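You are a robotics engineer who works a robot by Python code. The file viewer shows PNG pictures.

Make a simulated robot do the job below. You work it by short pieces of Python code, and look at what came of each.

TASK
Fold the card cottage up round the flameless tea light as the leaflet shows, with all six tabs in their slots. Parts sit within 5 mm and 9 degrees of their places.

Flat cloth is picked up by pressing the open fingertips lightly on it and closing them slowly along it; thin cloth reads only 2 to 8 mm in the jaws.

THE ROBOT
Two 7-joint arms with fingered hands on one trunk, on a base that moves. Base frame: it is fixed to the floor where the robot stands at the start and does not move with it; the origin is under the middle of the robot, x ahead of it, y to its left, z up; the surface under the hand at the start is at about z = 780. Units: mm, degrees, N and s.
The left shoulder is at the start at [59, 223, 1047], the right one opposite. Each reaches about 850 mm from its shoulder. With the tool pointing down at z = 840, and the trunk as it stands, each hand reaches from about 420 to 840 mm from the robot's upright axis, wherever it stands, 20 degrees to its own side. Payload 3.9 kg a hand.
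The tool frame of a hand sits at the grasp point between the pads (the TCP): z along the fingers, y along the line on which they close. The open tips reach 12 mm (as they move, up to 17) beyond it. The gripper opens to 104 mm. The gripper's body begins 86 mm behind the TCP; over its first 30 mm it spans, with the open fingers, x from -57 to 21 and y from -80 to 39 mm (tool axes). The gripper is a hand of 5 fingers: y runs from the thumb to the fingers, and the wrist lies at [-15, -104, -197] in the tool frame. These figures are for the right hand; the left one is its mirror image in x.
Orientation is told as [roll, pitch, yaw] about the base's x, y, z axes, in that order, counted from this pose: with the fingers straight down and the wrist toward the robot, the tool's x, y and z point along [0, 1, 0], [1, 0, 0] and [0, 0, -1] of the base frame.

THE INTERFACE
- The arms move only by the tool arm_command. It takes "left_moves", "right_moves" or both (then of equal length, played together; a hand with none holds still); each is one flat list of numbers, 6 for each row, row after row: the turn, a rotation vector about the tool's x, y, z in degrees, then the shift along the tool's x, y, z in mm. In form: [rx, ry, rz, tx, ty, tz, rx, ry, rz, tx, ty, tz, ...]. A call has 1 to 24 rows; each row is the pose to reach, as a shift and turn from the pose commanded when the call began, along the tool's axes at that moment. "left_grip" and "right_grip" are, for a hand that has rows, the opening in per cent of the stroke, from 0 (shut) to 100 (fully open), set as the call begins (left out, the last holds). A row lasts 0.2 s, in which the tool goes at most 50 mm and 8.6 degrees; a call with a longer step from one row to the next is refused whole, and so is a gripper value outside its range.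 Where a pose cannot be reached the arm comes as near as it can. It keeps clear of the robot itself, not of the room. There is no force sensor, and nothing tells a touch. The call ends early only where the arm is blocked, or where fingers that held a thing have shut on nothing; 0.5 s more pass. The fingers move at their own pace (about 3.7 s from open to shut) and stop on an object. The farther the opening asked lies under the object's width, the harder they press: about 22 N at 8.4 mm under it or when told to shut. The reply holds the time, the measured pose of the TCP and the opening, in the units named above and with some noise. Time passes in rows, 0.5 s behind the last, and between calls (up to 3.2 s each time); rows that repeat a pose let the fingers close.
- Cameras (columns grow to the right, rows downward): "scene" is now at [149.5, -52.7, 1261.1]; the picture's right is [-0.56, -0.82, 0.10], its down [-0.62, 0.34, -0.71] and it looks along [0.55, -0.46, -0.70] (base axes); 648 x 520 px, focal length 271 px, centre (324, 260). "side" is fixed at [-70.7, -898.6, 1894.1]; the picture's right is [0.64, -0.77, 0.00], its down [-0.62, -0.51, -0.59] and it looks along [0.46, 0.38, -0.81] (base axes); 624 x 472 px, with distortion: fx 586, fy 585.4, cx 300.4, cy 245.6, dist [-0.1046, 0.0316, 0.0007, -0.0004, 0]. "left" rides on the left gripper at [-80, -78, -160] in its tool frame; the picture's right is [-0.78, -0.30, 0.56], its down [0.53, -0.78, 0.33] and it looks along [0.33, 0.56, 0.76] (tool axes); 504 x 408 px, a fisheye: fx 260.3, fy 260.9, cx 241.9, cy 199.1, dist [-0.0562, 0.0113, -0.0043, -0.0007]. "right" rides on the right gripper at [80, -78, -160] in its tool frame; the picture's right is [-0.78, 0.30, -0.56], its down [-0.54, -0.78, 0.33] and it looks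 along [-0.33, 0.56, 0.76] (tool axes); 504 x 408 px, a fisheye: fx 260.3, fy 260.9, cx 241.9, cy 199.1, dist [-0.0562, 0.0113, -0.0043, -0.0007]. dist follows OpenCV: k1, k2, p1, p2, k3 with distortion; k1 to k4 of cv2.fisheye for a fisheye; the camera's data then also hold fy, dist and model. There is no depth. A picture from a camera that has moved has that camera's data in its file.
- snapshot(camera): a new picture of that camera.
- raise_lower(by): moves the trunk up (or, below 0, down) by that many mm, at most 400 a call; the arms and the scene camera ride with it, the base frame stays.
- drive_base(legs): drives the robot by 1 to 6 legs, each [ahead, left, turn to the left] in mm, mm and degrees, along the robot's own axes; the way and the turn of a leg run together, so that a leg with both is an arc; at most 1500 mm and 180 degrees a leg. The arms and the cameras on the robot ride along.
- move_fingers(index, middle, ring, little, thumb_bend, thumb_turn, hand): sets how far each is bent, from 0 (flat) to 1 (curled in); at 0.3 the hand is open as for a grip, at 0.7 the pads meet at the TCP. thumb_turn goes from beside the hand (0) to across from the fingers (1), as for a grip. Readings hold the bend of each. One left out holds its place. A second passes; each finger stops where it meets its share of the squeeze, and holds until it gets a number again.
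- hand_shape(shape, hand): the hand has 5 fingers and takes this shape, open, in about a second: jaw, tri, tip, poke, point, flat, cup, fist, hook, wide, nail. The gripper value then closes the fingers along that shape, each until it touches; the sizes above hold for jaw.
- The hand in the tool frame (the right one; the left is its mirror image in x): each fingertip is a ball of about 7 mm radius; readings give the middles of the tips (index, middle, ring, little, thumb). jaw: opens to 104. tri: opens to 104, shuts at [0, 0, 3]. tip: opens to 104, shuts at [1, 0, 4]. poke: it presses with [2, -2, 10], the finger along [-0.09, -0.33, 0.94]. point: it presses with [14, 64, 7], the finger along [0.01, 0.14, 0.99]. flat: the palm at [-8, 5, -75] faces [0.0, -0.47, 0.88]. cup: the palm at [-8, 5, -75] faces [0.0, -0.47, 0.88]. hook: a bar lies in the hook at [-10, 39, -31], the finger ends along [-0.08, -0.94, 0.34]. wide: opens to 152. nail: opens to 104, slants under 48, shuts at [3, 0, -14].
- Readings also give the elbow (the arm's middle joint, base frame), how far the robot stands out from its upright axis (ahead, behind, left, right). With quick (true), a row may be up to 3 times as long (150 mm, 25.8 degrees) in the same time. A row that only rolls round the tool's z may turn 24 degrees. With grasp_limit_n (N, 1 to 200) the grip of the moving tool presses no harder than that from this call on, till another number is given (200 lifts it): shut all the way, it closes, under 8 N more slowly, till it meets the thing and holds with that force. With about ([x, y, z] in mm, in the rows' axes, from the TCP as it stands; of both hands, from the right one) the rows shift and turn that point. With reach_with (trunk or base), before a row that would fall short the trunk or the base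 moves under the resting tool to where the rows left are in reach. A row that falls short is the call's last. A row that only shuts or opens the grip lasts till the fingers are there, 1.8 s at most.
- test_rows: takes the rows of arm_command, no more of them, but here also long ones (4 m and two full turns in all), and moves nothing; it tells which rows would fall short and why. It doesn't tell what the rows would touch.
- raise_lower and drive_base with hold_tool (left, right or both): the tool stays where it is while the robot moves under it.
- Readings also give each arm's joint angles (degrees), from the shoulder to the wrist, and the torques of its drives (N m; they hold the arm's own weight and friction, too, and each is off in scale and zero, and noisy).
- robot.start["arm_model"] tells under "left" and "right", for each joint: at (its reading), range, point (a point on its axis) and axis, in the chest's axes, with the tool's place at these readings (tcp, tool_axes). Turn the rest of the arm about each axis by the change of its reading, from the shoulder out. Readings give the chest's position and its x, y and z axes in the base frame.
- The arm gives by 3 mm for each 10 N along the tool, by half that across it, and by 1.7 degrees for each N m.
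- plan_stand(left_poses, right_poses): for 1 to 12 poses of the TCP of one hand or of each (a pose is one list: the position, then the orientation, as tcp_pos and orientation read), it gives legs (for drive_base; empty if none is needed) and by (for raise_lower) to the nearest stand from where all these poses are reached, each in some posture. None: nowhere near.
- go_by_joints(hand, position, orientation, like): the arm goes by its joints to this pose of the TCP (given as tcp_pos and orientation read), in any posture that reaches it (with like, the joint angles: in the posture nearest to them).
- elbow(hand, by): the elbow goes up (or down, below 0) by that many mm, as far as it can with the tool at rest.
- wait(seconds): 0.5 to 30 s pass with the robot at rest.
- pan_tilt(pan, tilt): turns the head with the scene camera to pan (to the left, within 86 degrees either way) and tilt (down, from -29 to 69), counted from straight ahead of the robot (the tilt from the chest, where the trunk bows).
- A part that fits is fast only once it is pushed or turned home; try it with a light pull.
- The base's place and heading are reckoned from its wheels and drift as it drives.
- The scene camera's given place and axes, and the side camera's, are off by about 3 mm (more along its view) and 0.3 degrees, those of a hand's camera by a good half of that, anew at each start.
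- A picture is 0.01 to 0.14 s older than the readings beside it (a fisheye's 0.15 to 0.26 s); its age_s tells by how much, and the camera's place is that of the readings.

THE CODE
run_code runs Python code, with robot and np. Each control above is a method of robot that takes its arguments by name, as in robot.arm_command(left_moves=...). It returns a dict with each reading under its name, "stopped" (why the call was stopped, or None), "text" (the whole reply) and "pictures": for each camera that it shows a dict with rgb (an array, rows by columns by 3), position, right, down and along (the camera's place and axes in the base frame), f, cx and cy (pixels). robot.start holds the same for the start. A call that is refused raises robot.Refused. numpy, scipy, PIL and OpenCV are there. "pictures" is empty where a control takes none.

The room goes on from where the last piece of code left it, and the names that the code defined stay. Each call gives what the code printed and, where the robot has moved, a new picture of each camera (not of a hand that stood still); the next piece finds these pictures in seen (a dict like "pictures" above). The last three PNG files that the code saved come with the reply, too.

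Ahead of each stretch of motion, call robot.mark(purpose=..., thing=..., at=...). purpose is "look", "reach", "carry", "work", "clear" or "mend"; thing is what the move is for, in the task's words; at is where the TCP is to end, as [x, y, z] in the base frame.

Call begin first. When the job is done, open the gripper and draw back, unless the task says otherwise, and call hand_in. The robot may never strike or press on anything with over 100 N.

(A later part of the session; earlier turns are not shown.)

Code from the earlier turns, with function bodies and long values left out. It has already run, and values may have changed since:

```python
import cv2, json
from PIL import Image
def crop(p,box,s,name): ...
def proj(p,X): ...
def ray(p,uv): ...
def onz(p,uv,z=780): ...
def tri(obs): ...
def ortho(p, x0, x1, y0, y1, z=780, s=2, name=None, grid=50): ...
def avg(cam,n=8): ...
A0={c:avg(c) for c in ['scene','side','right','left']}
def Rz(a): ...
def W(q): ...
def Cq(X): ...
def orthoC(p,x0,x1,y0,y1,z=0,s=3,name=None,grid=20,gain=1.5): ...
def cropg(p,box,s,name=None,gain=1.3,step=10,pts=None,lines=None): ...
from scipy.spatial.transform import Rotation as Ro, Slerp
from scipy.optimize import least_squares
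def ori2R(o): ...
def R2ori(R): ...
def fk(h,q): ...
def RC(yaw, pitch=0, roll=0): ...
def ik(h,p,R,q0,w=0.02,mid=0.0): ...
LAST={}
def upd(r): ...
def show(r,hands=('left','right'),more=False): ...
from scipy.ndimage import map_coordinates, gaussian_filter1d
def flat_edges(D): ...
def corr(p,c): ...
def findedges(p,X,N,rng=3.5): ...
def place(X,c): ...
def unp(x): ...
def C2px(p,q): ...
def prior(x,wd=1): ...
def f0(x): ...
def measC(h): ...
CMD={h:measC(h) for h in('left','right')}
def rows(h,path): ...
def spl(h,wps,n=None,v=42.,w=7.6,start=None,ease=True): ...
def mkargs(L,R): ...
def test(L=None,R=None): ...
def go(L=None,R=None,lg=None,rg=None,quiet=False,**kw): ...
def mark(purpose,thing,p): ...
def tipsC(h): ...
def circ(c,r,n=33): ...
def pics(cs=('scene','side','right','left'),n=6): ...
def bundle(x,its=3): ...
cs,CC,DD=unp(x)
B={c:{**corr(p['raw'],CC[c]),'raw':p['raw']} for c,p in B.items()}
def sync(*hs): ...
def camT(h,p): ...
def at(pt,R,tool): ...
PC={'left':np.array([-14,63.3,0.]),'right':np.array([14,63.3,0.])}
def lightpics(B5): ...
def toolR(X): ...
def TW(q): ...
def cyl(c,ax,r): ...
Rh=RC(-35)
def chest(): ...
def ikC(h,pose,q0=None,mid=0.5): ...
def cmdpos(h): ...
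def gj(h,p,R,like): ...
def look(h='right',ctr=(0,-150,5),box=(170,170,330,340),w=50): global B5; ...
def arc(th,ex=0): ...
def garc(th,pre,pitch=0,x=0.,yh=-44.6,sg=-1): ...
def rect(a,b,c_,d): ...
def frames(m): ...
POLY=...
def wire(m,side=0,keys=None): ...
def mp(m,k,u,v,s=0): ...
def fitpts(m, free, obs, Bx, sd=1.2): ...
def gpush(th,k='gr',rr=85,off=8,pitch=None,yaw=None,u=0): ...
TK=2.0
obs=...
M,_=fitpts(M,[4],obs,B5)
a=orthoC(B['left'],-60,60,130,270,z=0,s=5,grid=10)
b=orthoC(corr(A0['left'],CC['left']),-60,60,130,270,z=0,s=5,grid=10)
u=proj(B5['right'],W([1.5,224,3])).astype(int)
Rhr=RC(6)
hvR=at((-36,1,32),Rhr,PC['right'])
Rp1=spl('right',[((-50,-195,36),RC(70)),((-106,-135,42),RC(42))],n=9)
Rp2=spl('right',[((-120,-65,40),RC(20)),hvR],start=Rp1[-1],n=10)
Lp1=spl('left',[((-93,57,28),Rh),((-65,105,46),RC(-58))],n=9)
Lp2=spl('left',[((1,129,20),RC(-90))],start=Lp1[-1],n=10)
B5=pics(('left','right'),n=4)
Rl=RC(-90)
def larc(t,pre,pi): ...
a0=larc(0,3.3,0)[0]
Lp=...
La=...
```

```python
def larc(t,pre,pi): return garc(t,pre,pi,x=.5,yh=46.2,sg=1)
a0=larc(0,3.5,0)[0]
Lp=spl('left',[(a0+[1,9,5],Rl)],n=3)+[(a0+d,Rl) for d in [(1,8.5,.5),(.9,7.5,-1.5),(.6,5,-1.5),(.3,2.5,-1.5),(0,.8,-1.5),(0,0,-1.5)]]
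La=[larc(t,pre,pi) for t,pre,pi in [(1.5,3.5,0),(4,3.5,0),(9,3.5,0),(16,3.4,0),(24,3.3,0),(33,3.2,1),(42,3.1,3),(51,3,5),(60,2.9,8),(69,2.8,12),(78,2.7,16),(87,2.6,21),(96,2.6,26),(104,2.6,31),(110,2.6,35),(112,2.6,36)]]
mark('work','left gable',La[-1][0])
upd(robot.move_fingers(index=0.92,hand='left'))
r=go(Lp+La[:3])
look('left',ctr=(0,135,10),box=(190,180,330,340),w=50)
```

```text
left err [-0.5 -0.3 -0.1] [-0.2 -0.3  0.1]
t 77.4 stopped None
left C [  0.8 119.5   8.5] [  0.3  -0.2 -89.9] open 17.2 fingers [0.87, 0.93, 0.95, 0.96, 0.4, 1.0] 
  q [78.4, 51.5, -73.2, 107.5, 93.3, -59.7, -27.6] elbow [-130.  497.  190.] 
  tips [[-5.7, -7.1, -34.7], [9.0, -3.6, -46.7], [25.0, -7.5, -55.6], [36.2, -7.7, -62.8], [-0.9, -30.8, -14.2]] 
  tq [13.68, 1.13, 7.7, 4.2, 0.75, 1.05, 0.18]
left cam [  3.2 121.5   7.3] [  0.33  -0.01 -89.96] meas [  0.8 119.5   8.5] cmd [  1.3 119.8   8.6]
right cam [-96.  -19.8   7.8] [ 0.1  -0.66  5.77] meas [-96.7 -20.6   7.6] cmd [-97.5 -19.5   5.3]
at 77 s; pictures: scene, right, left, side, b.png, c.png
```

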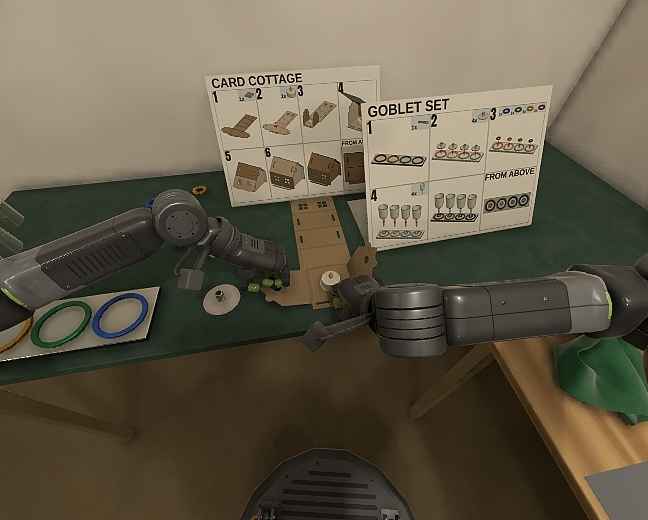

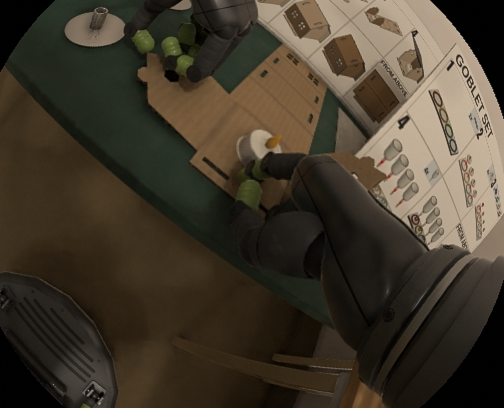

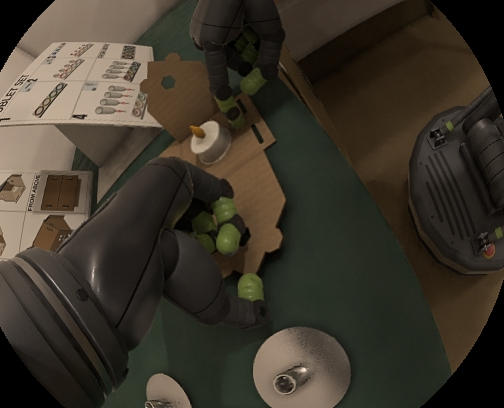

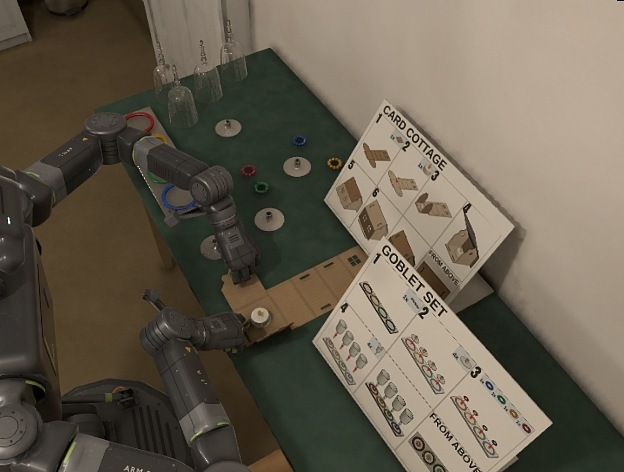

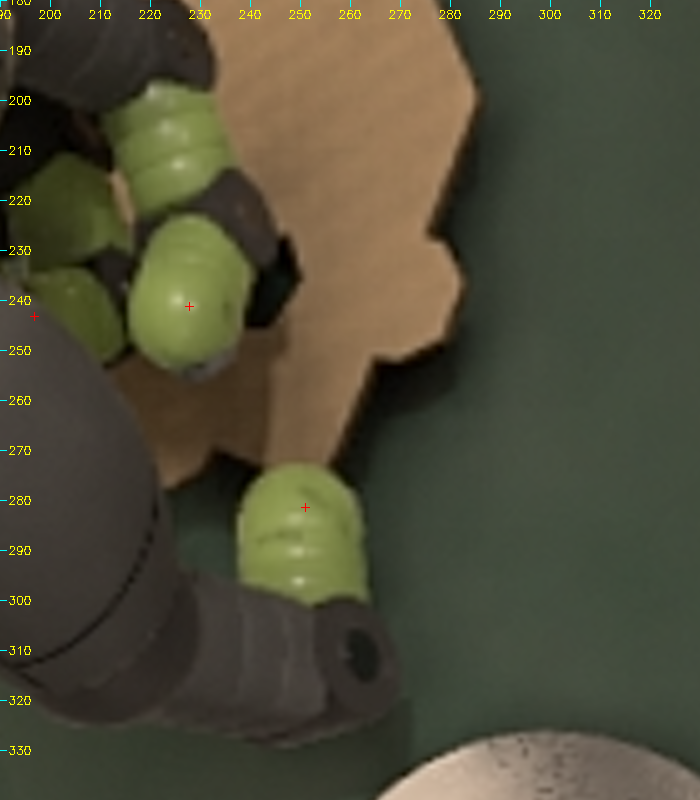

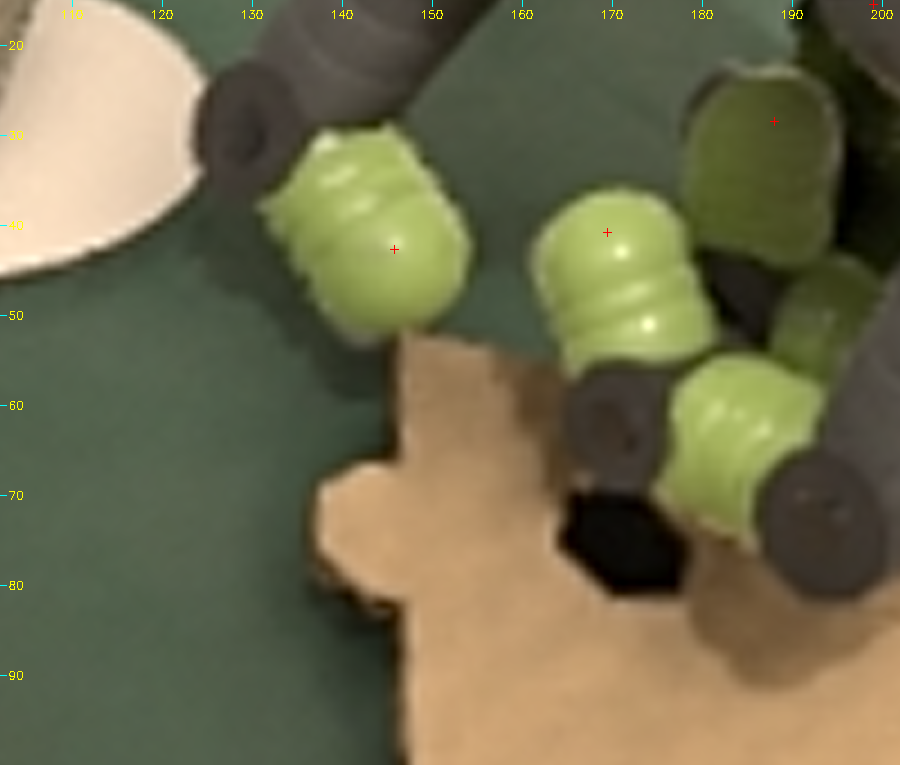

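```python
mark('work','left gable',La[-1][0])
r=go(La[3:])
Bup=pics(n=3)
m=M.copy(); m[3]=112
cropg(Bup['right'],(150,0,400,230),4,'a.png',lines=wire(m,1,['floor','gl']),step=20);
```

```text
left err [-0.4  0.5  1. ] [0.1 0.1 0.4]
t 80.4 stopped None
left C [ 0.9 -4.9 74. ] [ -0.1  36.1 -89.7] open 17.1 fingers [0.92, 0.93, 0.95, 0.96, 0.41, 1.0] 
  q [100.4, 8.6, -85.6, 76.3, 89.7, -93.5, -9.4] elbow [-54. 257. 274.] 
  tips [[-4.5, -15.0, -43.1], [9.0, -3.6, -46.7], [25.0, -7.5, -55.6], [36.2, -7.7, -62.8], [-1.5, -29.8, -15.8]] 
  tq [17.7, 0.58, 7.04, 1.63, -0.07, 0.15, 0.07]
at 80 s; pictures: scene, right, left, side, a.png
```

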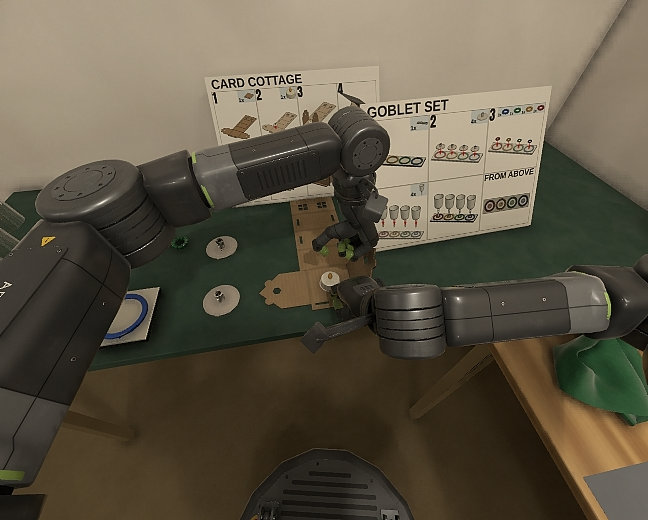

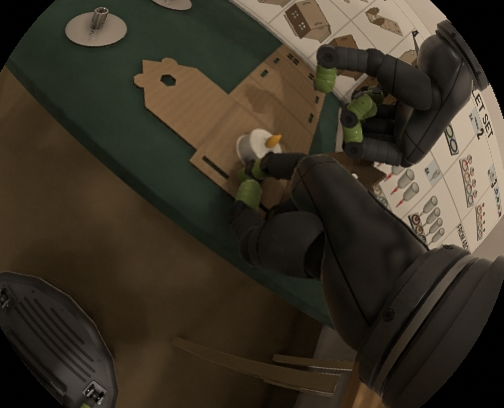

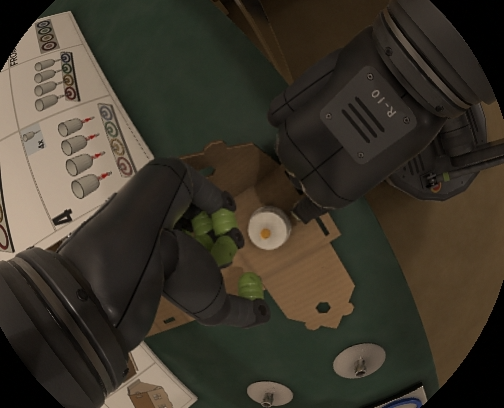

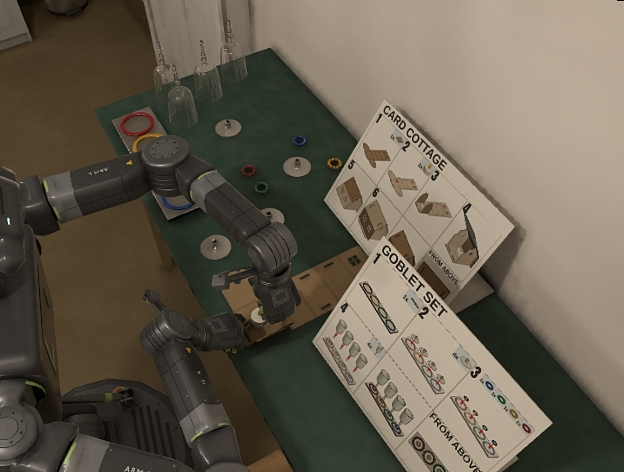

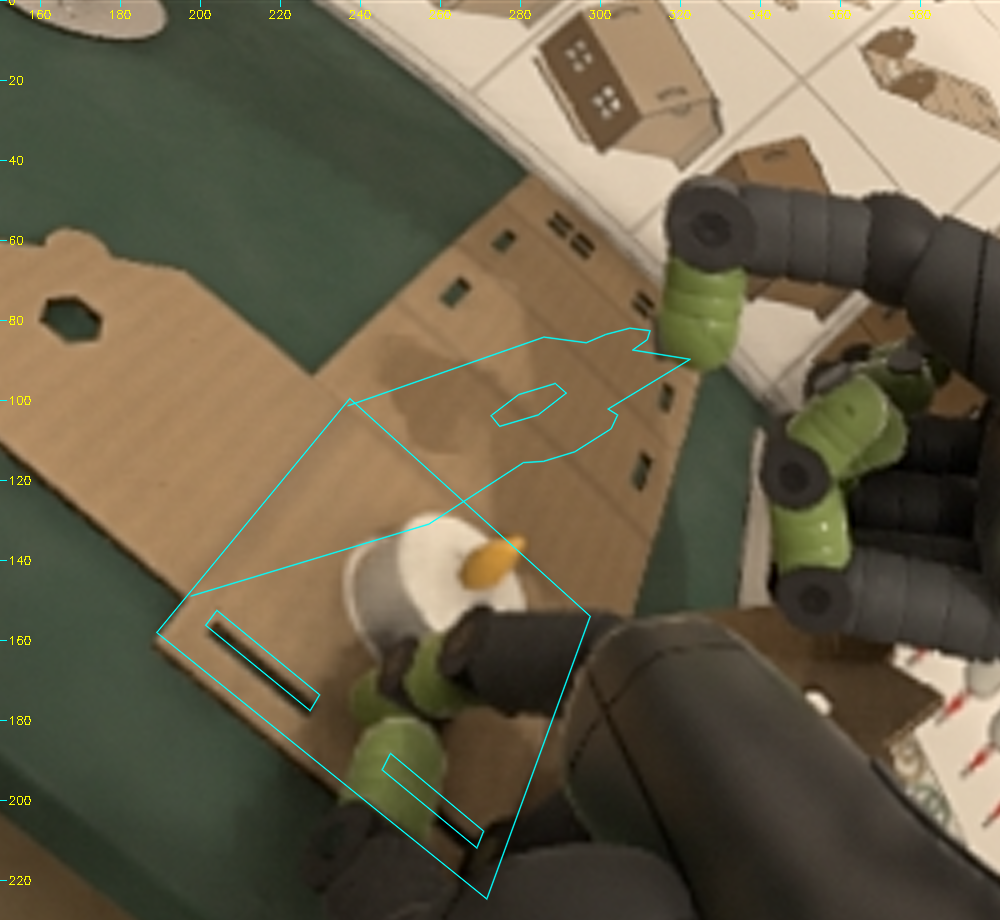

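```python
MCP=np.array([(15,18,-68),(-5,21,-67),(-25,15,-69),(-45,10,-71.)])
def spheres(h,tips):
    tips=np.array(tips,float).copy(); sg=np.array([1 if h=='right' else -1,1,1]); tips*=sg; S_=[]
    for i in range(4):
        d=tips[i]-MCP[i]; L=np.linalg.norm(d); l2=np.interp(L,[30,96],[42,50.5]); L2=min(L,47+l2-.01); a=(47**2-l2**2+L2**2)/(2*L2); e=d/L; n=np.array([0,e[2],-e[1]]); n/=np.linalg.norm(n)
        pip=MCP[i]+a*e+np.sqrt(max(47**2-a*a,0))*n; e2=(tips[i]-pip)/l2; n2=np.array([0,e2[2],-e2[1]]); dip=pip+e2*l2*.63+n2*np.sqrt(max(31.5**2-(l2*.63)**2,0))*.8
        nm='imrl'[i]; S_+=[(MCP[i],13,nm+'M'),((MCP[i]+pip)/2,10,nm+'p'),(pip,10,nm+'P'),((pip+dip)/2,8.5,nm+'m'),(dip,8.5,nm+'D'),(tips[i],7,nm+'T')]
        for k in (25,50,75): S_.append((MCP[i]*[.85,1,1]-k*np.array([0,.88,.47]),17,'palm'))
    cm=np.array([8,-40,-100.]); d=tips[4]-cm; L=np.linalg.norm(d); e=d/L; n=np.array([0,-e[2],e[1]]); b=np.interp(tips[4][1],[-60,-30,0,30],[0,10,14,22])
    for t,rr,k in[(0,18,0),(.2,17,.3),(.45,14,.7),(.63,10,.9),(.82,10,1),(1,8.5,0)]: S_.append((cm+d*t+n*b*k,rr,'t%.1f'%t))
    S_+=[(np.array([80,-78,-160.]),28,'cam'),(np.array([-15,-71,-153.]),45,'flange'),(np.array([-15,-104,-197.]),52,'wrist')]
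    return np.array([s[0] for s in S_])*sg,np.array([s[1] for s in S_]),[s[2] for s in S_]
def pdist(m,X,keys=None):
    out={}
    for k,(o,u,v,n) in frames(m).items():
        if keys and k not in keys: continue
        ct=POLY[k][0].astype(np.float32); d=X-o
        ip=np.array([max(0,-cv2.pointPolygonTest(ct,(float(a),float(b)),True)) for a,b in zip(d@u,d@v)]); out[k]=np.hypot(ip,d@n)-TK/2
    return out
def seg(X,a,b): a=np.array(a,float); b=np.array(b,float); t=np.clip((X-a)@(b-a)/((b-a)@(b-a)),0,1); return np.linalg.norm(X-a-t[:,None]*(b-a),axis=1)
def quad(X,o,a,b):
    o,a,b=[np.array(v,float) for v in(o,a,b)]; s=np.clip((X-o)@a/(a@a),0,1); t=np.clip((X-o)@b/(b@b),0,1); return np.linalg.norm(X-o-s[:,None]*a-t[:,None]*b,axis=1)
def clear(h,path,m,tips=None,lim=14):
    Sp,rad,nm=spheres(h,LAST[h+'_fingertips'] if tips is None else tips); best={}
    for i,(p,R) in enumerate(path):
        mm=m[i] if isinstance(m,list) else m
        X=p+Sp@R.T; d=pdist(mm,X); o,_,_,n=frames(mm)['floor']
        d['table']=np.minimum(quad(X,(-97,-700,0),(600,0,0),(0,1500,0)),quad(X,(-700,-264,0),(600,0,0),(0,-500,0)))
        d['flame']=seg(X,o+20*n,o+31*n)-4; q=X-o; zz=q@n; d['light']=np.hypot(np.maximum(np.linalg.norm(q-zz[:,None]*n,axis=1)-19,0),np.maximum(zz-18,0))
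        d['foot']=np.minimum(seg(X,(-1,225,0),(-1,225,24)),seg(X,(149,235,0),(149,235,30)))-8
        d['leaf']=np.minimum(quad(X,(67,-101,0),(153,0,263),(15,-420,0)),quad(X,(293,215,0),(152,0,262),(0,-422,0)))
        for k,v in d.items():
            j=np.argmin(v-rad); 
            if k not in best or v[j]-rad[j]<best[k][0]: best[k]=(round(float(v[j]-rad[j]),1),nm[j],i)
    print(h,{k:v for k,v in best.items() if v[0]<lim})
_frames=frames
def frames(m):
    # optional m[9]: tilt about the floor's front edge (rear up)
    F=_frames([0,0,0,*m[3:9]]); T=Ro.from_euler('y',-(m[9] if len(m)>9 else 0),degrees=True).as_matrix(); pv=np.array([-57.,0,0]); R=Rz(m[2]); t=np.array([m[0],m[1],0])
    return {k:(R@(pv+T@(o-pv))+t,R@T@u,R@T@v,R@T@n) for k,(o,u,v,n) in F.items()}
M=np.r_[M[:9],0]
def TRI(op): return [[8,op/2+7,3.5],[-8.5,op/2+7,3.5],[-25.5,-6.6,-55],[-36,-8,-62],[0,-op/2-8,3]]
POINT=np.array(LAST['right_fingertips']); LPT=POINT*[-1,1,1]; LPT[0]=[-11,95,-24]
Rq=RC(90,0,-65); pin=np.array([-22,-43.6,56.])-Rq@[0,0,3.5]
Ra=spl('right',[(CMD['right'][0]+[-6,0,18],Rhr),((-128,-25,48),RC(14,0,-5))],n=4)
Rb=spl('right',[((-112,-52,66),RC(62,0,-42)),((-72,-62,70),Rq),(pin+[0,-16,0],Rq)],start=Ra[-1])
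print(len(Rb)); clear('right',Ra,M); clear('right',Rb[:7],M,TRI(104)); clear('right',Rb[7:],M,TRI(56))
q=LAST['right_joint angles']
for ps in (Ra+Rb)[::3]+[(pin,Rq),(pin+[-26,0,7],RC(90,0,-79))]:
    q,e,pts=ikC('right',ps,q); print(q.round(),round(e,1),pts[3].round())
Rf=RC(-110,8); hvL=at((26,158,22),Rf,LPT[0])
La=spl('left',[((5,45,100),RC(-92,24))],n=4); Lb=spl('left',[((35,170,75),RC(-103,12)),hvL],start=La[-1],n=12)
clear('left',La,M); clear('left',Lb+[at((20,145,8.5),Rf,LPT[0])],M,LPT)
test(La+Lb,Ra+Rb)
```

```text
17
right {'floor': (10.4, 'iT', 0), 'table': (12.4, 'iT', 0)}
right {}
right {}
[ 89.  31. -91. 132.  42. -87.  83.] 0.0 [-232. -343.  213.]
[ 96.  32. -92. 138.  48. -88.  79.] 0.0 [-230. -347.  248.]
[100.  33. -96. 142.  42. -85.  68.] 0.0 [-233. -352.  267.]
[101.  35. -99. 144.  35. -81.  51.] 3.6 [-243. -362.  268.]
[ 95.  40. -96. 144.  29. -75.  27.] 13.0 [-263. -380.  242.]
[ 81.  52. -90. 144.  17. -55.   4.] 15.8 [-328. -416.  198.]
[ 79.  60. -92. 139.   8. -31.  -9.] 0.0 [-370. -435.  200.]
[ 78.  51. -91. 130.  10. -31. -10.] 0.0 [-331. -415.  186.]
[ 59.  54. -81. 135. -18. -30.  -7.] 0.0 [-378. -415.  133.]
left {}
left {'gl': (3.3, 'iT', 12), 'table': (1.5, 'iT', 12)}
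right hand would fall short: row 10, 11, 12, 13, 14, 15, 16, 17, 18, 19 (row 10: joint 4 at its end (1 is at the shoulder); short by 2.0 mm and 3.0 degrees; another posture of the arm reaches the last pose; with reach_with the robot looks for a place from which the rows are in reach)
left fingertips at the last pose, as now bent (base frame): [[509.0, -222.0, 836.0], [511.0, -239.0, 838.0], [525.0, -248.0, 847.0], [534.0, -255.0, 854.0], [523.0, -209.0, 810.0]]
right fingertips at the last pose, as now bent (base frame): [[328.0, -425.0, 825.0], [264.0, -476.0, 871.0], [266.0, -480.0, 886.0], [266.0, -480.0, 899.0], [293.0, -446.0, 833.0]]
at 80 s; pictures: scene, side
```

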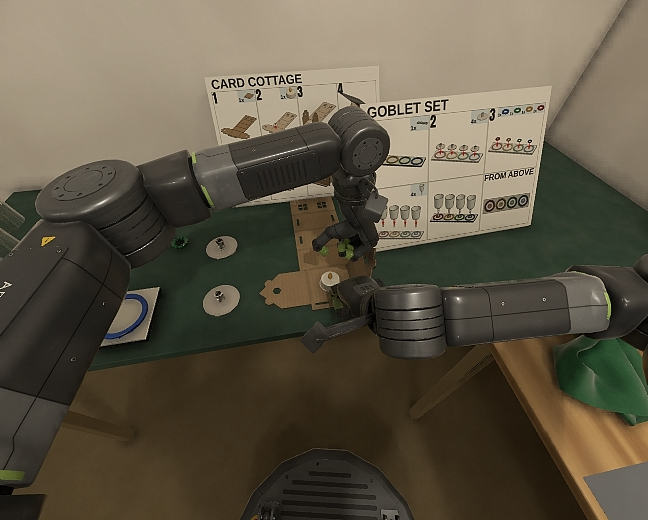

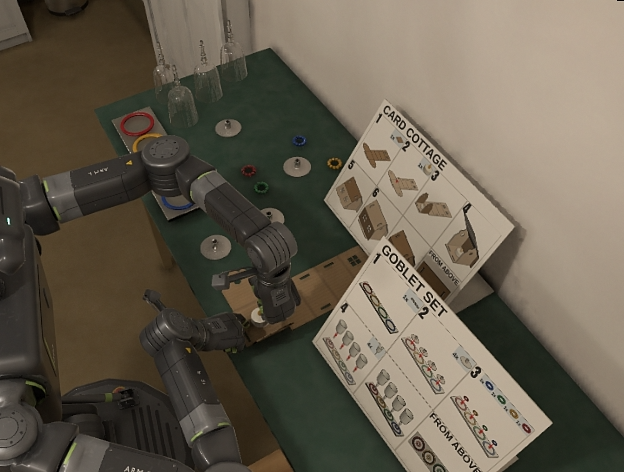

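```python
Rq=RC(90,0,-58); pin=np.array([-23,-43.6,54.])-Rq@[0,0,3.5]
Ra=spl('right',[(CMD['right'][0]+[-5,0,18],Rhr),((-122,-32,46),RC(20,0,0))],n=4)
Rb=spl('right',[((-100,-62,62),RC(68,0,-24)),((-66,-64,74),RC(90,0,-52)),(pin+[0,-16,0],Rq)],start=Ra[-1])
print(len(Rb)); clear('right',Ra,M); clear('right',Ra[-1:]+Rb[:7],M,TRI(104),20); clear('right',Rb[7:],M,TRI(56),20)
m=M.copy(); m[4]=90; m[3]=112; clear('right',[(pin,Rq)],m,TRI(2),20)
Sp,rad,nm=spheres('right',TRI(2)); d=pdist(m,pin+Sp@Rq.T)['gr']-rad; print([(nm[i],round(d[i],1)) for i in np.argsort(d)[:10]])
test(La+Lb,Ra+Rb)
```

```text
16
right {}
right {}
right {'gr': (15.3, 'rD', 8)}
right {'gl': (9.8, 'mP', 0), 'gr': (-0.7, 't1.0', 0)}
[('t1.0', np.float64(-0.7)), ('mT', np.float64(0.1)), ('iT', np.float64(0.2)), ('rm', np.float64(2.8)), ('lP', np.float64(4.5)), ('lm', np.float64(8.5)), ('rD', np.float64(8.6)), ('rP', np.float64(9.5)), ('t0.8', np.float64(15.5)), ('iD', np.float64(17.0))]
every row is in reach
left fingertips at the last pose, as now bent (base frame): [[509.0, -222.0, 836.0], [511.0, -239.0, 838.0], [525.0, -248.0, 847.0], [534.0, -255.0, 854.0], [523.0, -209.0, 810.0]]
right fingertips at the last pose, as now bent (base frame): [[326.0, -424.0, 824.0], [268.0, -477.0, 875.0], [271.0, -481.0, 890.0], [273.0, -482.0, 903.0], [292.0, -445.0, 835.0]]
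at 80 s; pictures: scene, side
```

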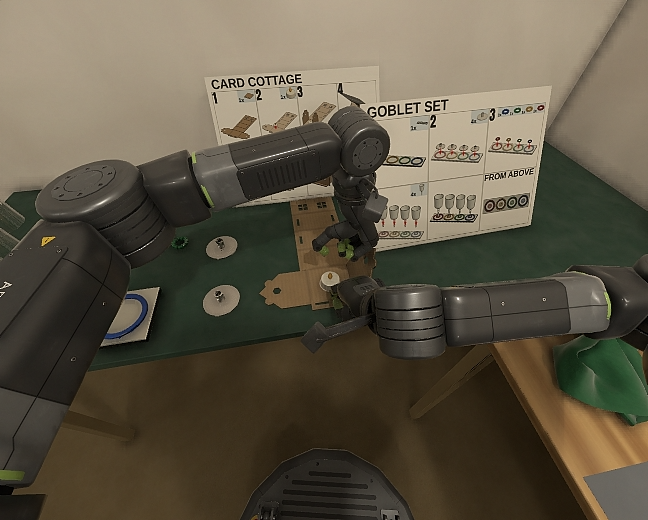

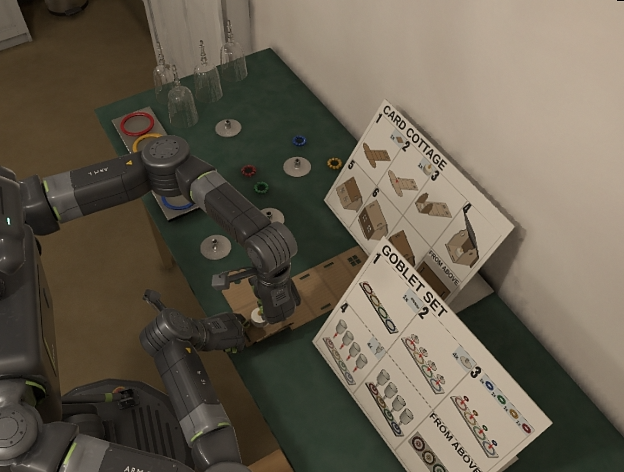

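```python
Rq=RC(90,0,-64); pin=np.array([-23,-43.6,53.])-Rq@[0,0,3.5]
Rb=spl('right',[((-100,-62,62),RC(68,0,-24)),((-66,-64,72),RC(90,0,-53)),(pin+[0,-14,0],Rq)],start=Ra[-1],n=17)
Lb=spl('left',[((35,170,75),RC(-103,12)),hvL],start=La[-1],n=17)
mark('reach','right gable',Rb[-1][0])
r=go(La,Ra,quiet=True)
upd(robot.move_fingers(index=0.0,hand='left'))
upd(robot.hand_shape(shape='tri',hand='right'))
r=go(Lb,Rb,rg=40); print(tipsC('right').round(1)); print(tipsC('left').round(1))
B5=pics(n=4)
cropg(B5['right'],(110,100,370,360),3.6,'a.png',lines=wire(M,1,['floor','gl','gr']),step=20,pts=W(tipsC('right')));
cropg(B5['left'],(130,0,400,200),4,'b.png',lines=wire(M,1,['floor','gl','gr']),step=20,pts=W(tipsC('right')));
```

```text
left err [-1.   0.3  1.3] [-0.2  0.  -0.1]
right err [-0.2  0.3 -0.9] [ 0.  -0.1 -0.2]
left err [0.9 1.3 0.1] [-0.4  0.1  0. ]
right err [1.6 0.1 1.1] [-0.1  0.1 -0.1]
t 88.1 stopped None
left C [ 70.5 247.1  11.6] [   0.     7.6 -110. ] open 70.4 fingers [0.36, 0.93, 0.95, 0.96, 0.41, 1.0] 
  q [83.0, 53.5, -72.5, 85.0, 106.9, -81.8, -69.0] elbow [-128.  504.  212.] 
  tips [[-8.1, 54.7, -3.1], [9.0, -3.6, -46.7], [25.0, -7.5, -55.6], [36.2, -7.7, -62.8], [-1.5, -29.8, -15.8]] 
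  tq [12.67, 2.26, 6.48, 2.42, 0.43, 0.41, 0.06]
right C [-24.6 -57.5  55.6] [-63.9   0.1  89.9] open 41.2 tri [0.54, 0.54, 0.95, 0.96, 0.54, 1.0] 
  q [79.2, 54.1, -90.9, 130.2, 13.6, -28.2, -12.5] elbow [-343. -424.  194.] 
  tips [[8.7, 28.3, 4.3], [-8.9, 28.1, 3.9], [-24.9, -7.3, -55.5], [-36.4, -7.6, -62.1], [-0.6, -28.8, 2.8]] 
  tq [10.87, 1.01, 6.08, 2.38, -0.56, 0.52, 0.01]
[[-24.5 -29.2  45.8]
 [-17.1 -29.4  61.8]
 [-63.5 -64.7 102.4]
 [-64.4 -64.9 115.6]
 [-21.8 -86.3  55. ]]
[[ 44.3 198.5   7.4]
 [ 78.1 241.6  58.4]
 [ 94.1 238.6  67.7]
 [104.3 234.1  74.9]
 [ 78.5 273.4  31.2]]
at 88 s; pictures: scene, right, left, side, a.png, b.png
```

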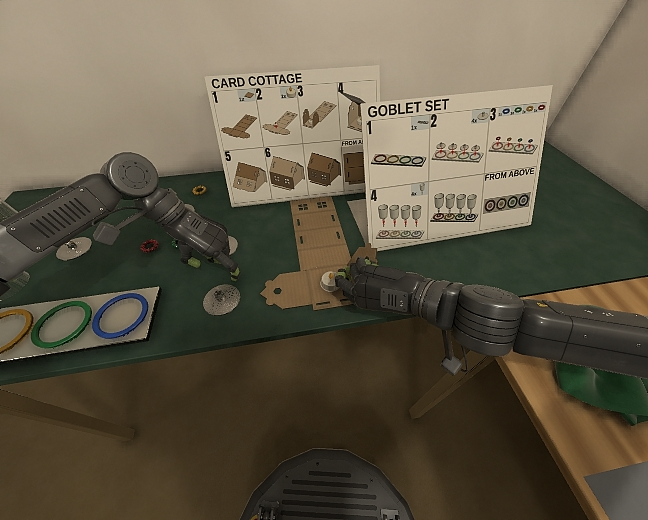

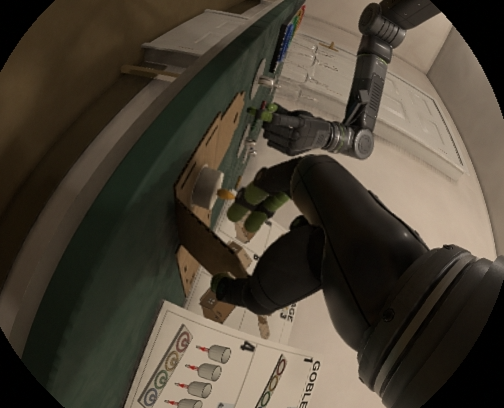

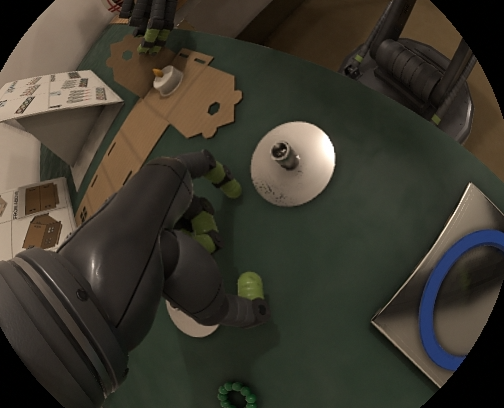

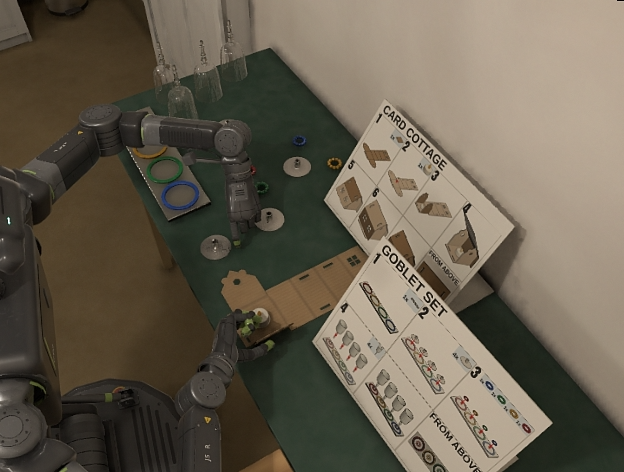

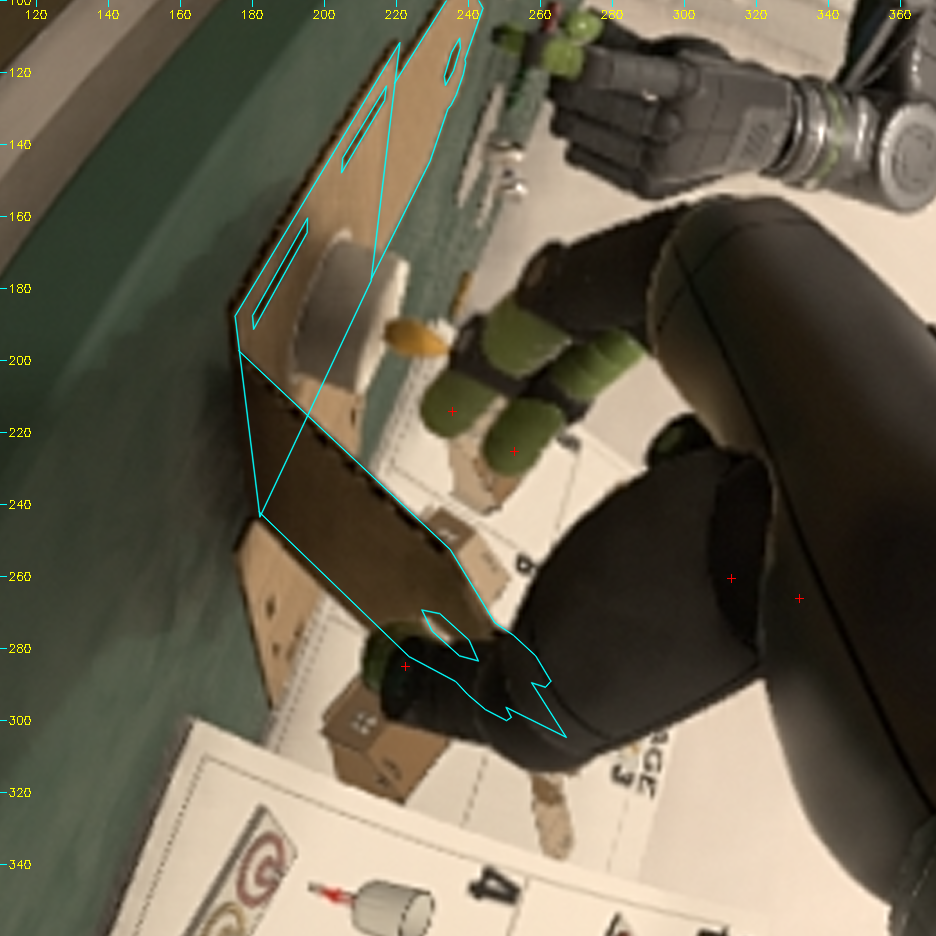

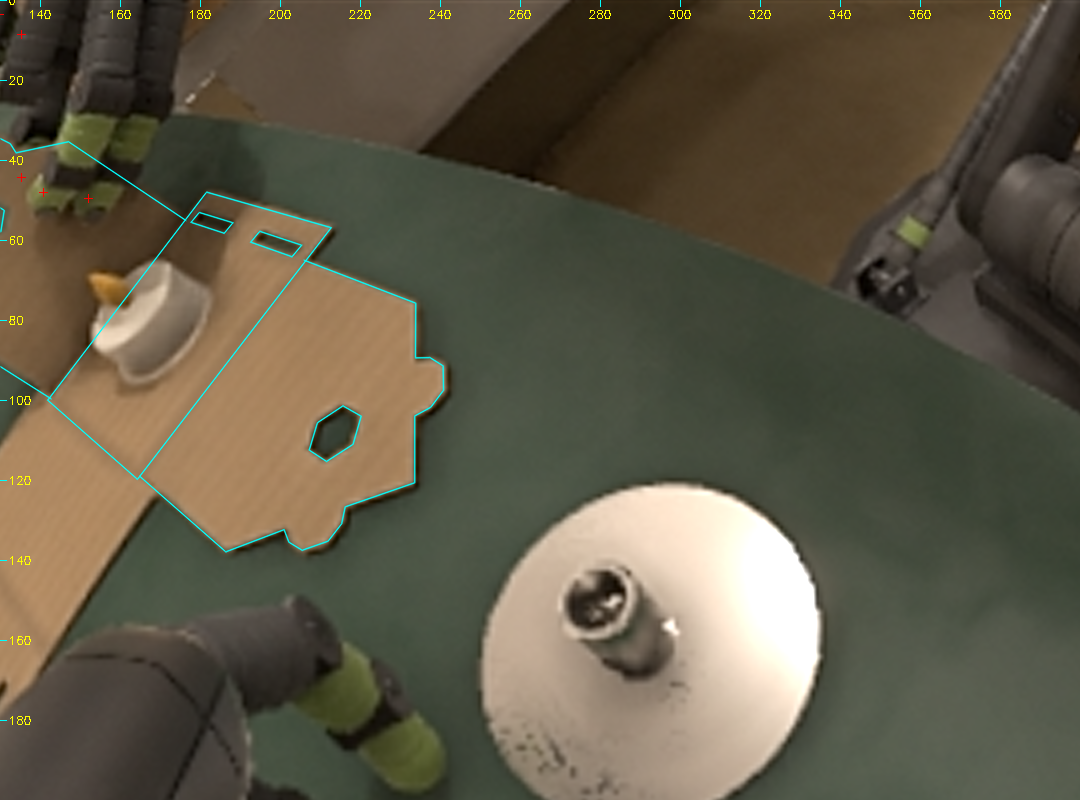

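```python
mark('work','right gable',pin)
Rp=spl('right',[(pin+[-1,0,-1],Rq)],n=8)
r=go([(CMD['left'][0]+[0,0,8],Rf)],Rp,rg=0); print(tipsC('right').round(1)); print(tipsC('left').round(1))
B5=pics(n=4); M[4]=90
cropg(B5['right'],(110,100,370,360),3.6,'a.png',lines=wire(M,1,['floor','gl','gr']),step=20,pts=W(tipsC('right')));
cropg(B5['left'],(80,0,300,200),4.5,'b.png',lines=wire(M,1,['floor','gl','gr']),step=20,pts=W(tipsC('right')));
```

```text
left err [ 0.7  1.2 -0.8] [-0.   0.2  0.1]
right err [0.4 1.8 1.1] [ 0.   0.1 -0.1]
t 90.4 stopped None
left C [ 70.4 246.9  18.7] [  -0.2    7.9 -110. ] open 103.2 fingers [0.09, 0.93, 0.95, 0.96, 0.41, 1.0] 
  q [83.6, 53.6, -72.2, 85.2, 107.0, -82.6, -68.4] elbow [-128.  504.  215.] 
  tips [[-11.2, 88.2, -18.3], [9.0, -3.6, -46.7], [25.0, -7.5, -55.6], [36.2, -7.7, -62.8], [-1.5, -29.8, -15.8]] 
  tq [14.35, 2.65, 7.37, 2.47, 0.57, 0.32, 0.06]
right C [-26.7 -41.8  54.6] [-63.9   0.   89.9] open 1.7 tri [0.7, 0.72, 0.98, 0.99, 0.69, 1.0] 
  q [77.9, 51.5, -90.1, 130.5, 12.4, -31.1, -11.7] elbow [-335. -418.  184.] 
  tips [[2.9, 6.3, 3.9], [-9.7, 2.7, 2.5], [-25.1, -7.1, -59.9], [-36.5, -8.0, -66.2], [-0.5, -7.2, 2.4]] 
  tq [11.13, 1.5, 4.74, 2.78, -0.31, 0.41, -0.04]
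[[-24.5 -35.5  50.3]
 [-20.2 -39.1  62.2]
 [-69.5 -48.8 103.5]
 [-70.1 -49.7 116.5]
 [-24.3 -49.   54. ]]
[[ 29.2 166.3  24.7]
 [ 78.  241.1  65.4]
 [ 94.  238.1  74.7]
 [104.3 233.6  81.8]
 [ 78.4 273.1  38.5]]
at 90 s; pictures: scene, right, left, side, a.png, b.png
```

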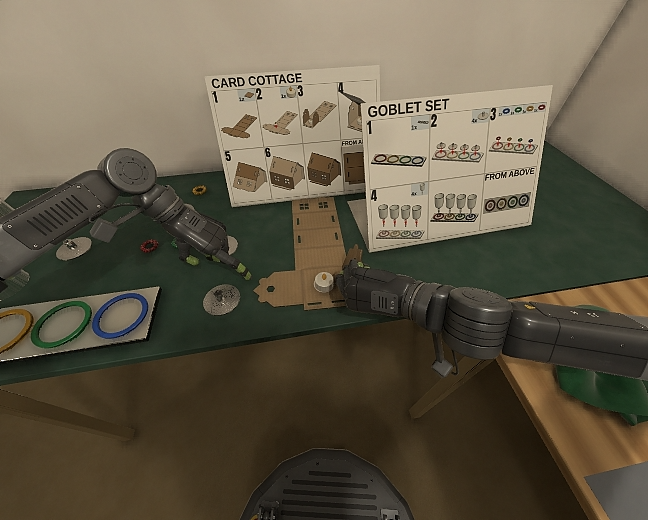

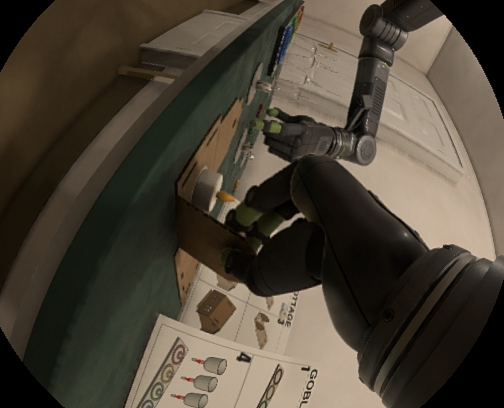

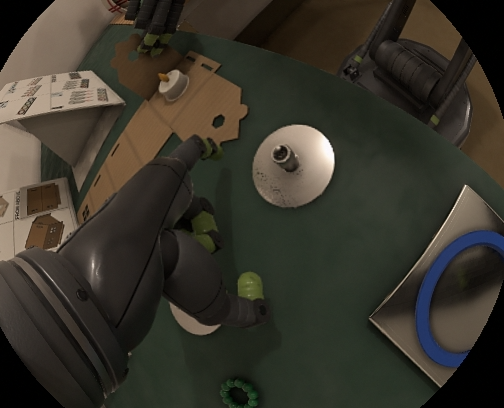

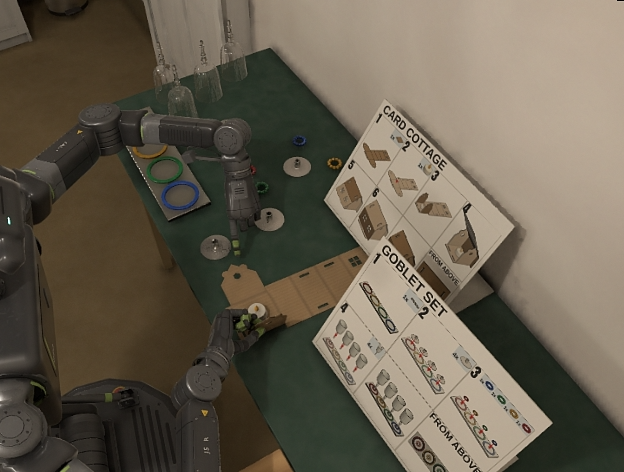

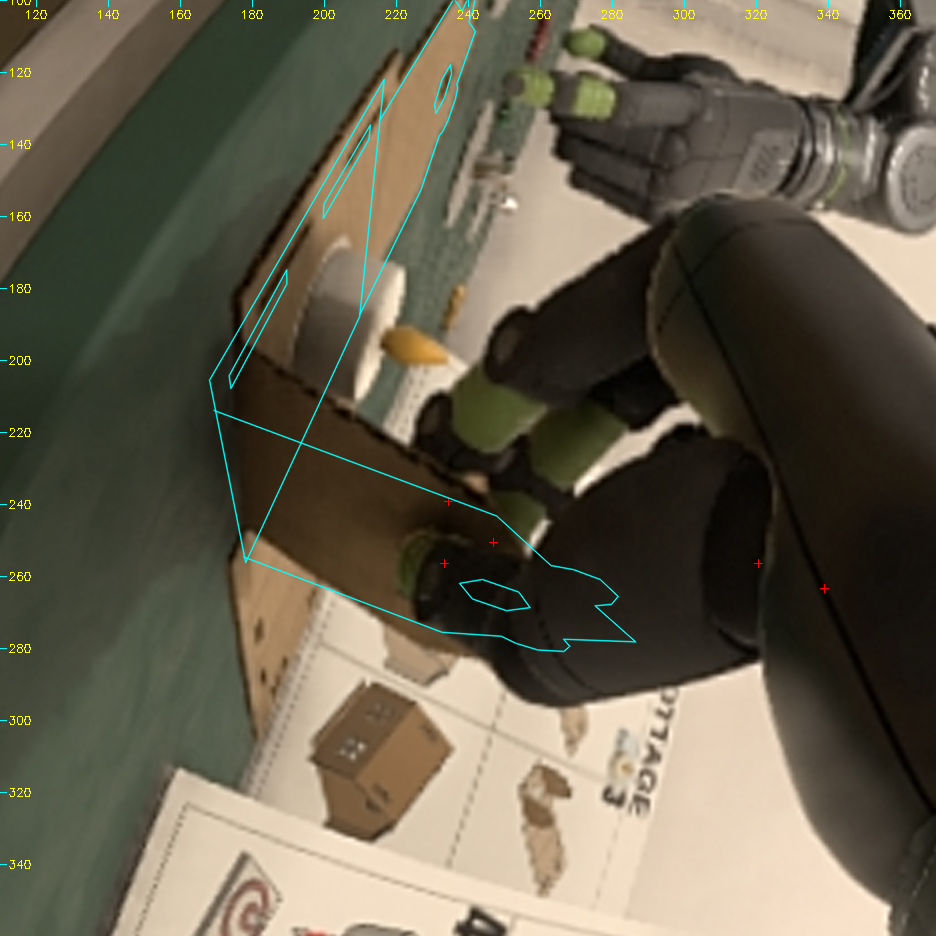

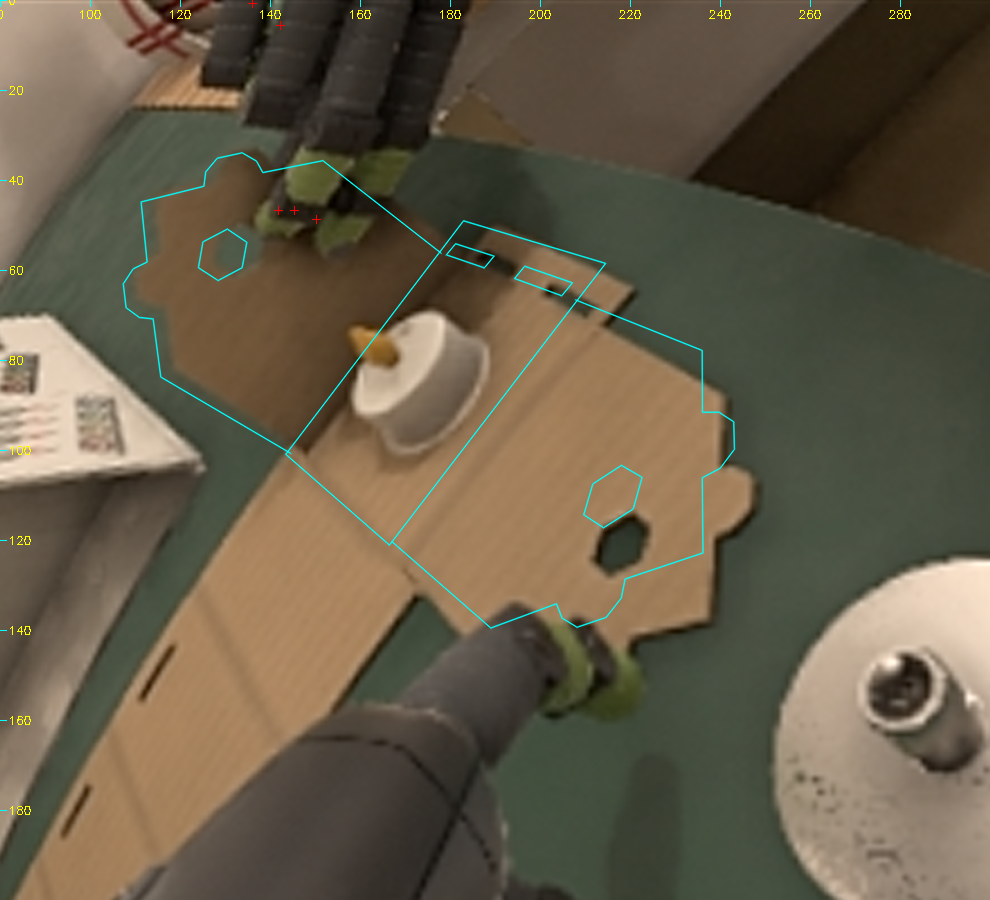

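```python
def esamples(keys):
    E=[]
    for k in keys:
        for j,P_ in enumerate(POLY[k]):
            if k=='front' and j>0: continue
            for a,b in zip(P_,P_[1:]):
                if j==0 and k in('back','r1','r2','front') and a[0]==b[0] and not(k=='front' and a[0]>1): continue
                if j==0 and k=='floor':
                    if a[0]>0 and b[0]>0: continue
                    a=np.minimum(a,[-44,99]); b=np.minimum(b,[-44,99])
                L=np.linalg.norm(b-a)
                if L<5.9: continue
                n=max(1,int(L/7))
                for s in (np.arange(n)+.5)/n: E.append((k,*(a+s*(b-a)),*((b-a)/L)))
    return E
def handsph():
    X=[];R_=[]
    for h in('left','right'):
        Sp,rad,nm=spheres(h,LAST[h+'_fingertips']); p,R=measC(h); X.append(p+Sp@R.T); R_.append(rad+2)
    return np.vstack(X),np.concatenate(R_)
def visible(m,X,own,c0,HS):
    vis=np.ones(len(X),bool); d=X-c0
    for k,(o,u,v,n) in frames(m).items():
        t=((o-c0)@n)/(d@n+1e-12); Q=c0+t[:,None]*d-o; ct=POLY[k][0].astype(np.float32); L=np.linalg.norm(d,axis=1)
        for i in np.where((t>0)&((1-t)*L>3)&(own!=k))[0]:
            if cv2.pointPolygonTest(ct,(float(Q[i]@u),float(Q[i]@v)),True)>-2: vis[i]=False
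    o,_,_,n=frames(m)['floor']
    for s,rr in list(zip(*HS))+[(o+9*n,21),(o+27*n,8)]:
        if np.linalg.norm(s-c0)<rr+5: continue
        t=np.clip(((s-c0)@d.T)/(d*d).sum(1),0,1); vis&=np.linalg.norm(c0+t[:,None]*d-s,axis=1)>rr
    return vis
def efit(m,free,Bx,cs_=None,keys=None,rngs=(6,4,2.5,1.5),HS=None,prt=True):
    cs_=cs_ or list(Bx); m=np.array(m,float); E=esamples(keys or list(POLY)); own=np.array([e[0] for e in E]); UV=np.array([e[1:] for e in E]); HS=HS or handsph(); nf=len(free)
    def pts(mm,sgn=None):
        F=frames(mm); A=np.array([F[k] for k in own]); X=A[:,0]+UV[:,:1]*A[:,1]+UV[:,1:2]*A[:,2]; return X,UV[:,2:3]*A[:,1]+UV[:,3:]*A[:,2],A[:,3]
    x_=np.r_[m[free],np.zeros(6*len(cs_))]; sg=np.tile([.9,.9,.9,.25,.25,.25],len(cs_))
    def un(x_): mm=m.copy(); mm[free]=x_[:nf]; return mm,{c:corr(Bx[c],x_[nf+6*i:nf+6*i+6]) for i,c in enumerate(cs_)}
    for rng in rngs:
        mm,cam=un(x_); X,T,N=pts(mm); ob={}
        for c in cs_:
            p=cam[c]; c0=Cq(p['position']); sd_=np.sign(((c0-X)*N).sum(1))[:,None]; Xs=X+sd_*N*TK/2
            u=proj(p,W(Xs)); t=proj(p,W(Xs+T))-u; sc_=np.linalg.norm(t,axis=1); t/=sc_[:,None]; n=np.c_[t[:,1],-t[:,0]]
            rg=rng*(1 if c in('left','right') else .5); ss=np.arange(-rg-2,rg+2.01,.1); im=p['rgbf']; g=0
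            for ch in range(3):
                pr=0
                for tt in(-1.5,0,1.5):
                    q=(u+tt*t)[:,None]+ss[None,:,None]*n[:,None]; pr=pr+map_coordinates(im[...,ch],[q[...,1],q[...,0]],order=1,mode='nearest')/3
                g=g+(gaussian_filter1d(pr,5,axis=1,order=1)*10)**2
            g=np.sqrt(g); pk=np.zeros_like(g,bool); pk[:,20:-20]=((g>=np.roll(g,1,1))&(g>=np.roll(g,-1,1)))[:,20:-20]; g2=g*pk*np.exp(-.5*(ss/(rg*.9))**2); i=g2.argmax(1); ar=np.arange(len(i))
            ok=(g2[ar,i]>7)&(sc_>.15)&visible(mm,Xs,own,c0,HS)&(u[:,0]>4)&(u[:,1]>4)&(u[:,0]<im.shape[1]-4)&(u[:,1]<im.shape[0]-4)
            ob[c]=(u+ss[i][:,None]*n,n,ok,sd_)
        def f(x_):
            mm,cam=un(x_); X,T,N=pts(mm)
            return np.r_[np.concatenate([((proj(cam[c],W(X+s*N*TK/2))-q)*n).sum(1)[ok]/.5 for c,(q,n,ok,s) in ob.items()]),np.repeat(x_[nf:]/sg/3,9),(x_[:nf]-m[free])/30]
        rr=least_squares(f,x_,loss='cauchy',max_nfev=15); x_=rr.x
    mm,cam=un(x_)
    if prt: print('fit',mm.round(1),'sd',np.sqrt(np.diag(np.linalg.pinv(rr.jac.T@rr.jac)))[:nf].round(2),{c:int(o[2].sum()) for c,o in ob.items()},'med',round(np.median(abs(rr.fun[:sum(o[2].sum() for o in ob.values())]))*.5,2))
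    return mm,cam
def overlay(cam,m,cs_=('right','left','scene'),names='abc',keys=None,pad=20,size=950,tips=True):
    for c,nm in zip(cs_,names):
        p=cam[c]; c0=Cq(p['position']); F=frames(m); L=[]
        for k in (keys or POLY):
            o,u,v,n=F[k]; s=np.sign((c0-o)@n)
            for P_ in POLY[k]:
                Q=np.vstack([np.linspace(a,b,5) for a,b in zip(P_,P_[1:])]); L.append(W(o+Q[:,:1]*u+Q[:,1:]*v+s*TK/2*n))
        q=proj(p,np.vstack(L)); H,Wd=p['rgb'].shape[:2]; lo=np.maximum(q.min(0)-pad,0).astype(int); hi=np.minimum(q.max(0)+pad,[Wd,H]).astype(int)
        cropg(p,(*lo,*hi),size/max(hi-lo),nm+'.png',lines=L,step=20,gain=1.5,pts=W(np.vstack([tipsC('left'),tipsC('right')])) if tips else None)
m=M.copy(); m[:3]=[2,13,-2.5]; m[4]=78
M,cam=efit(m,[0,1,2,4],B5); overlay(cam,M,size=800)
```

```text
fit [-2.4 13.6 -4.   0.  76.6  0.   0.   0.   0.   0. ] sd [0.7  0.79 0.13 0.31] {'scene': 179, 'side': 130, 'right': 122, 'left': 136} med 0.13
at 90 s; pictures: a.png, b.png, c.png
```

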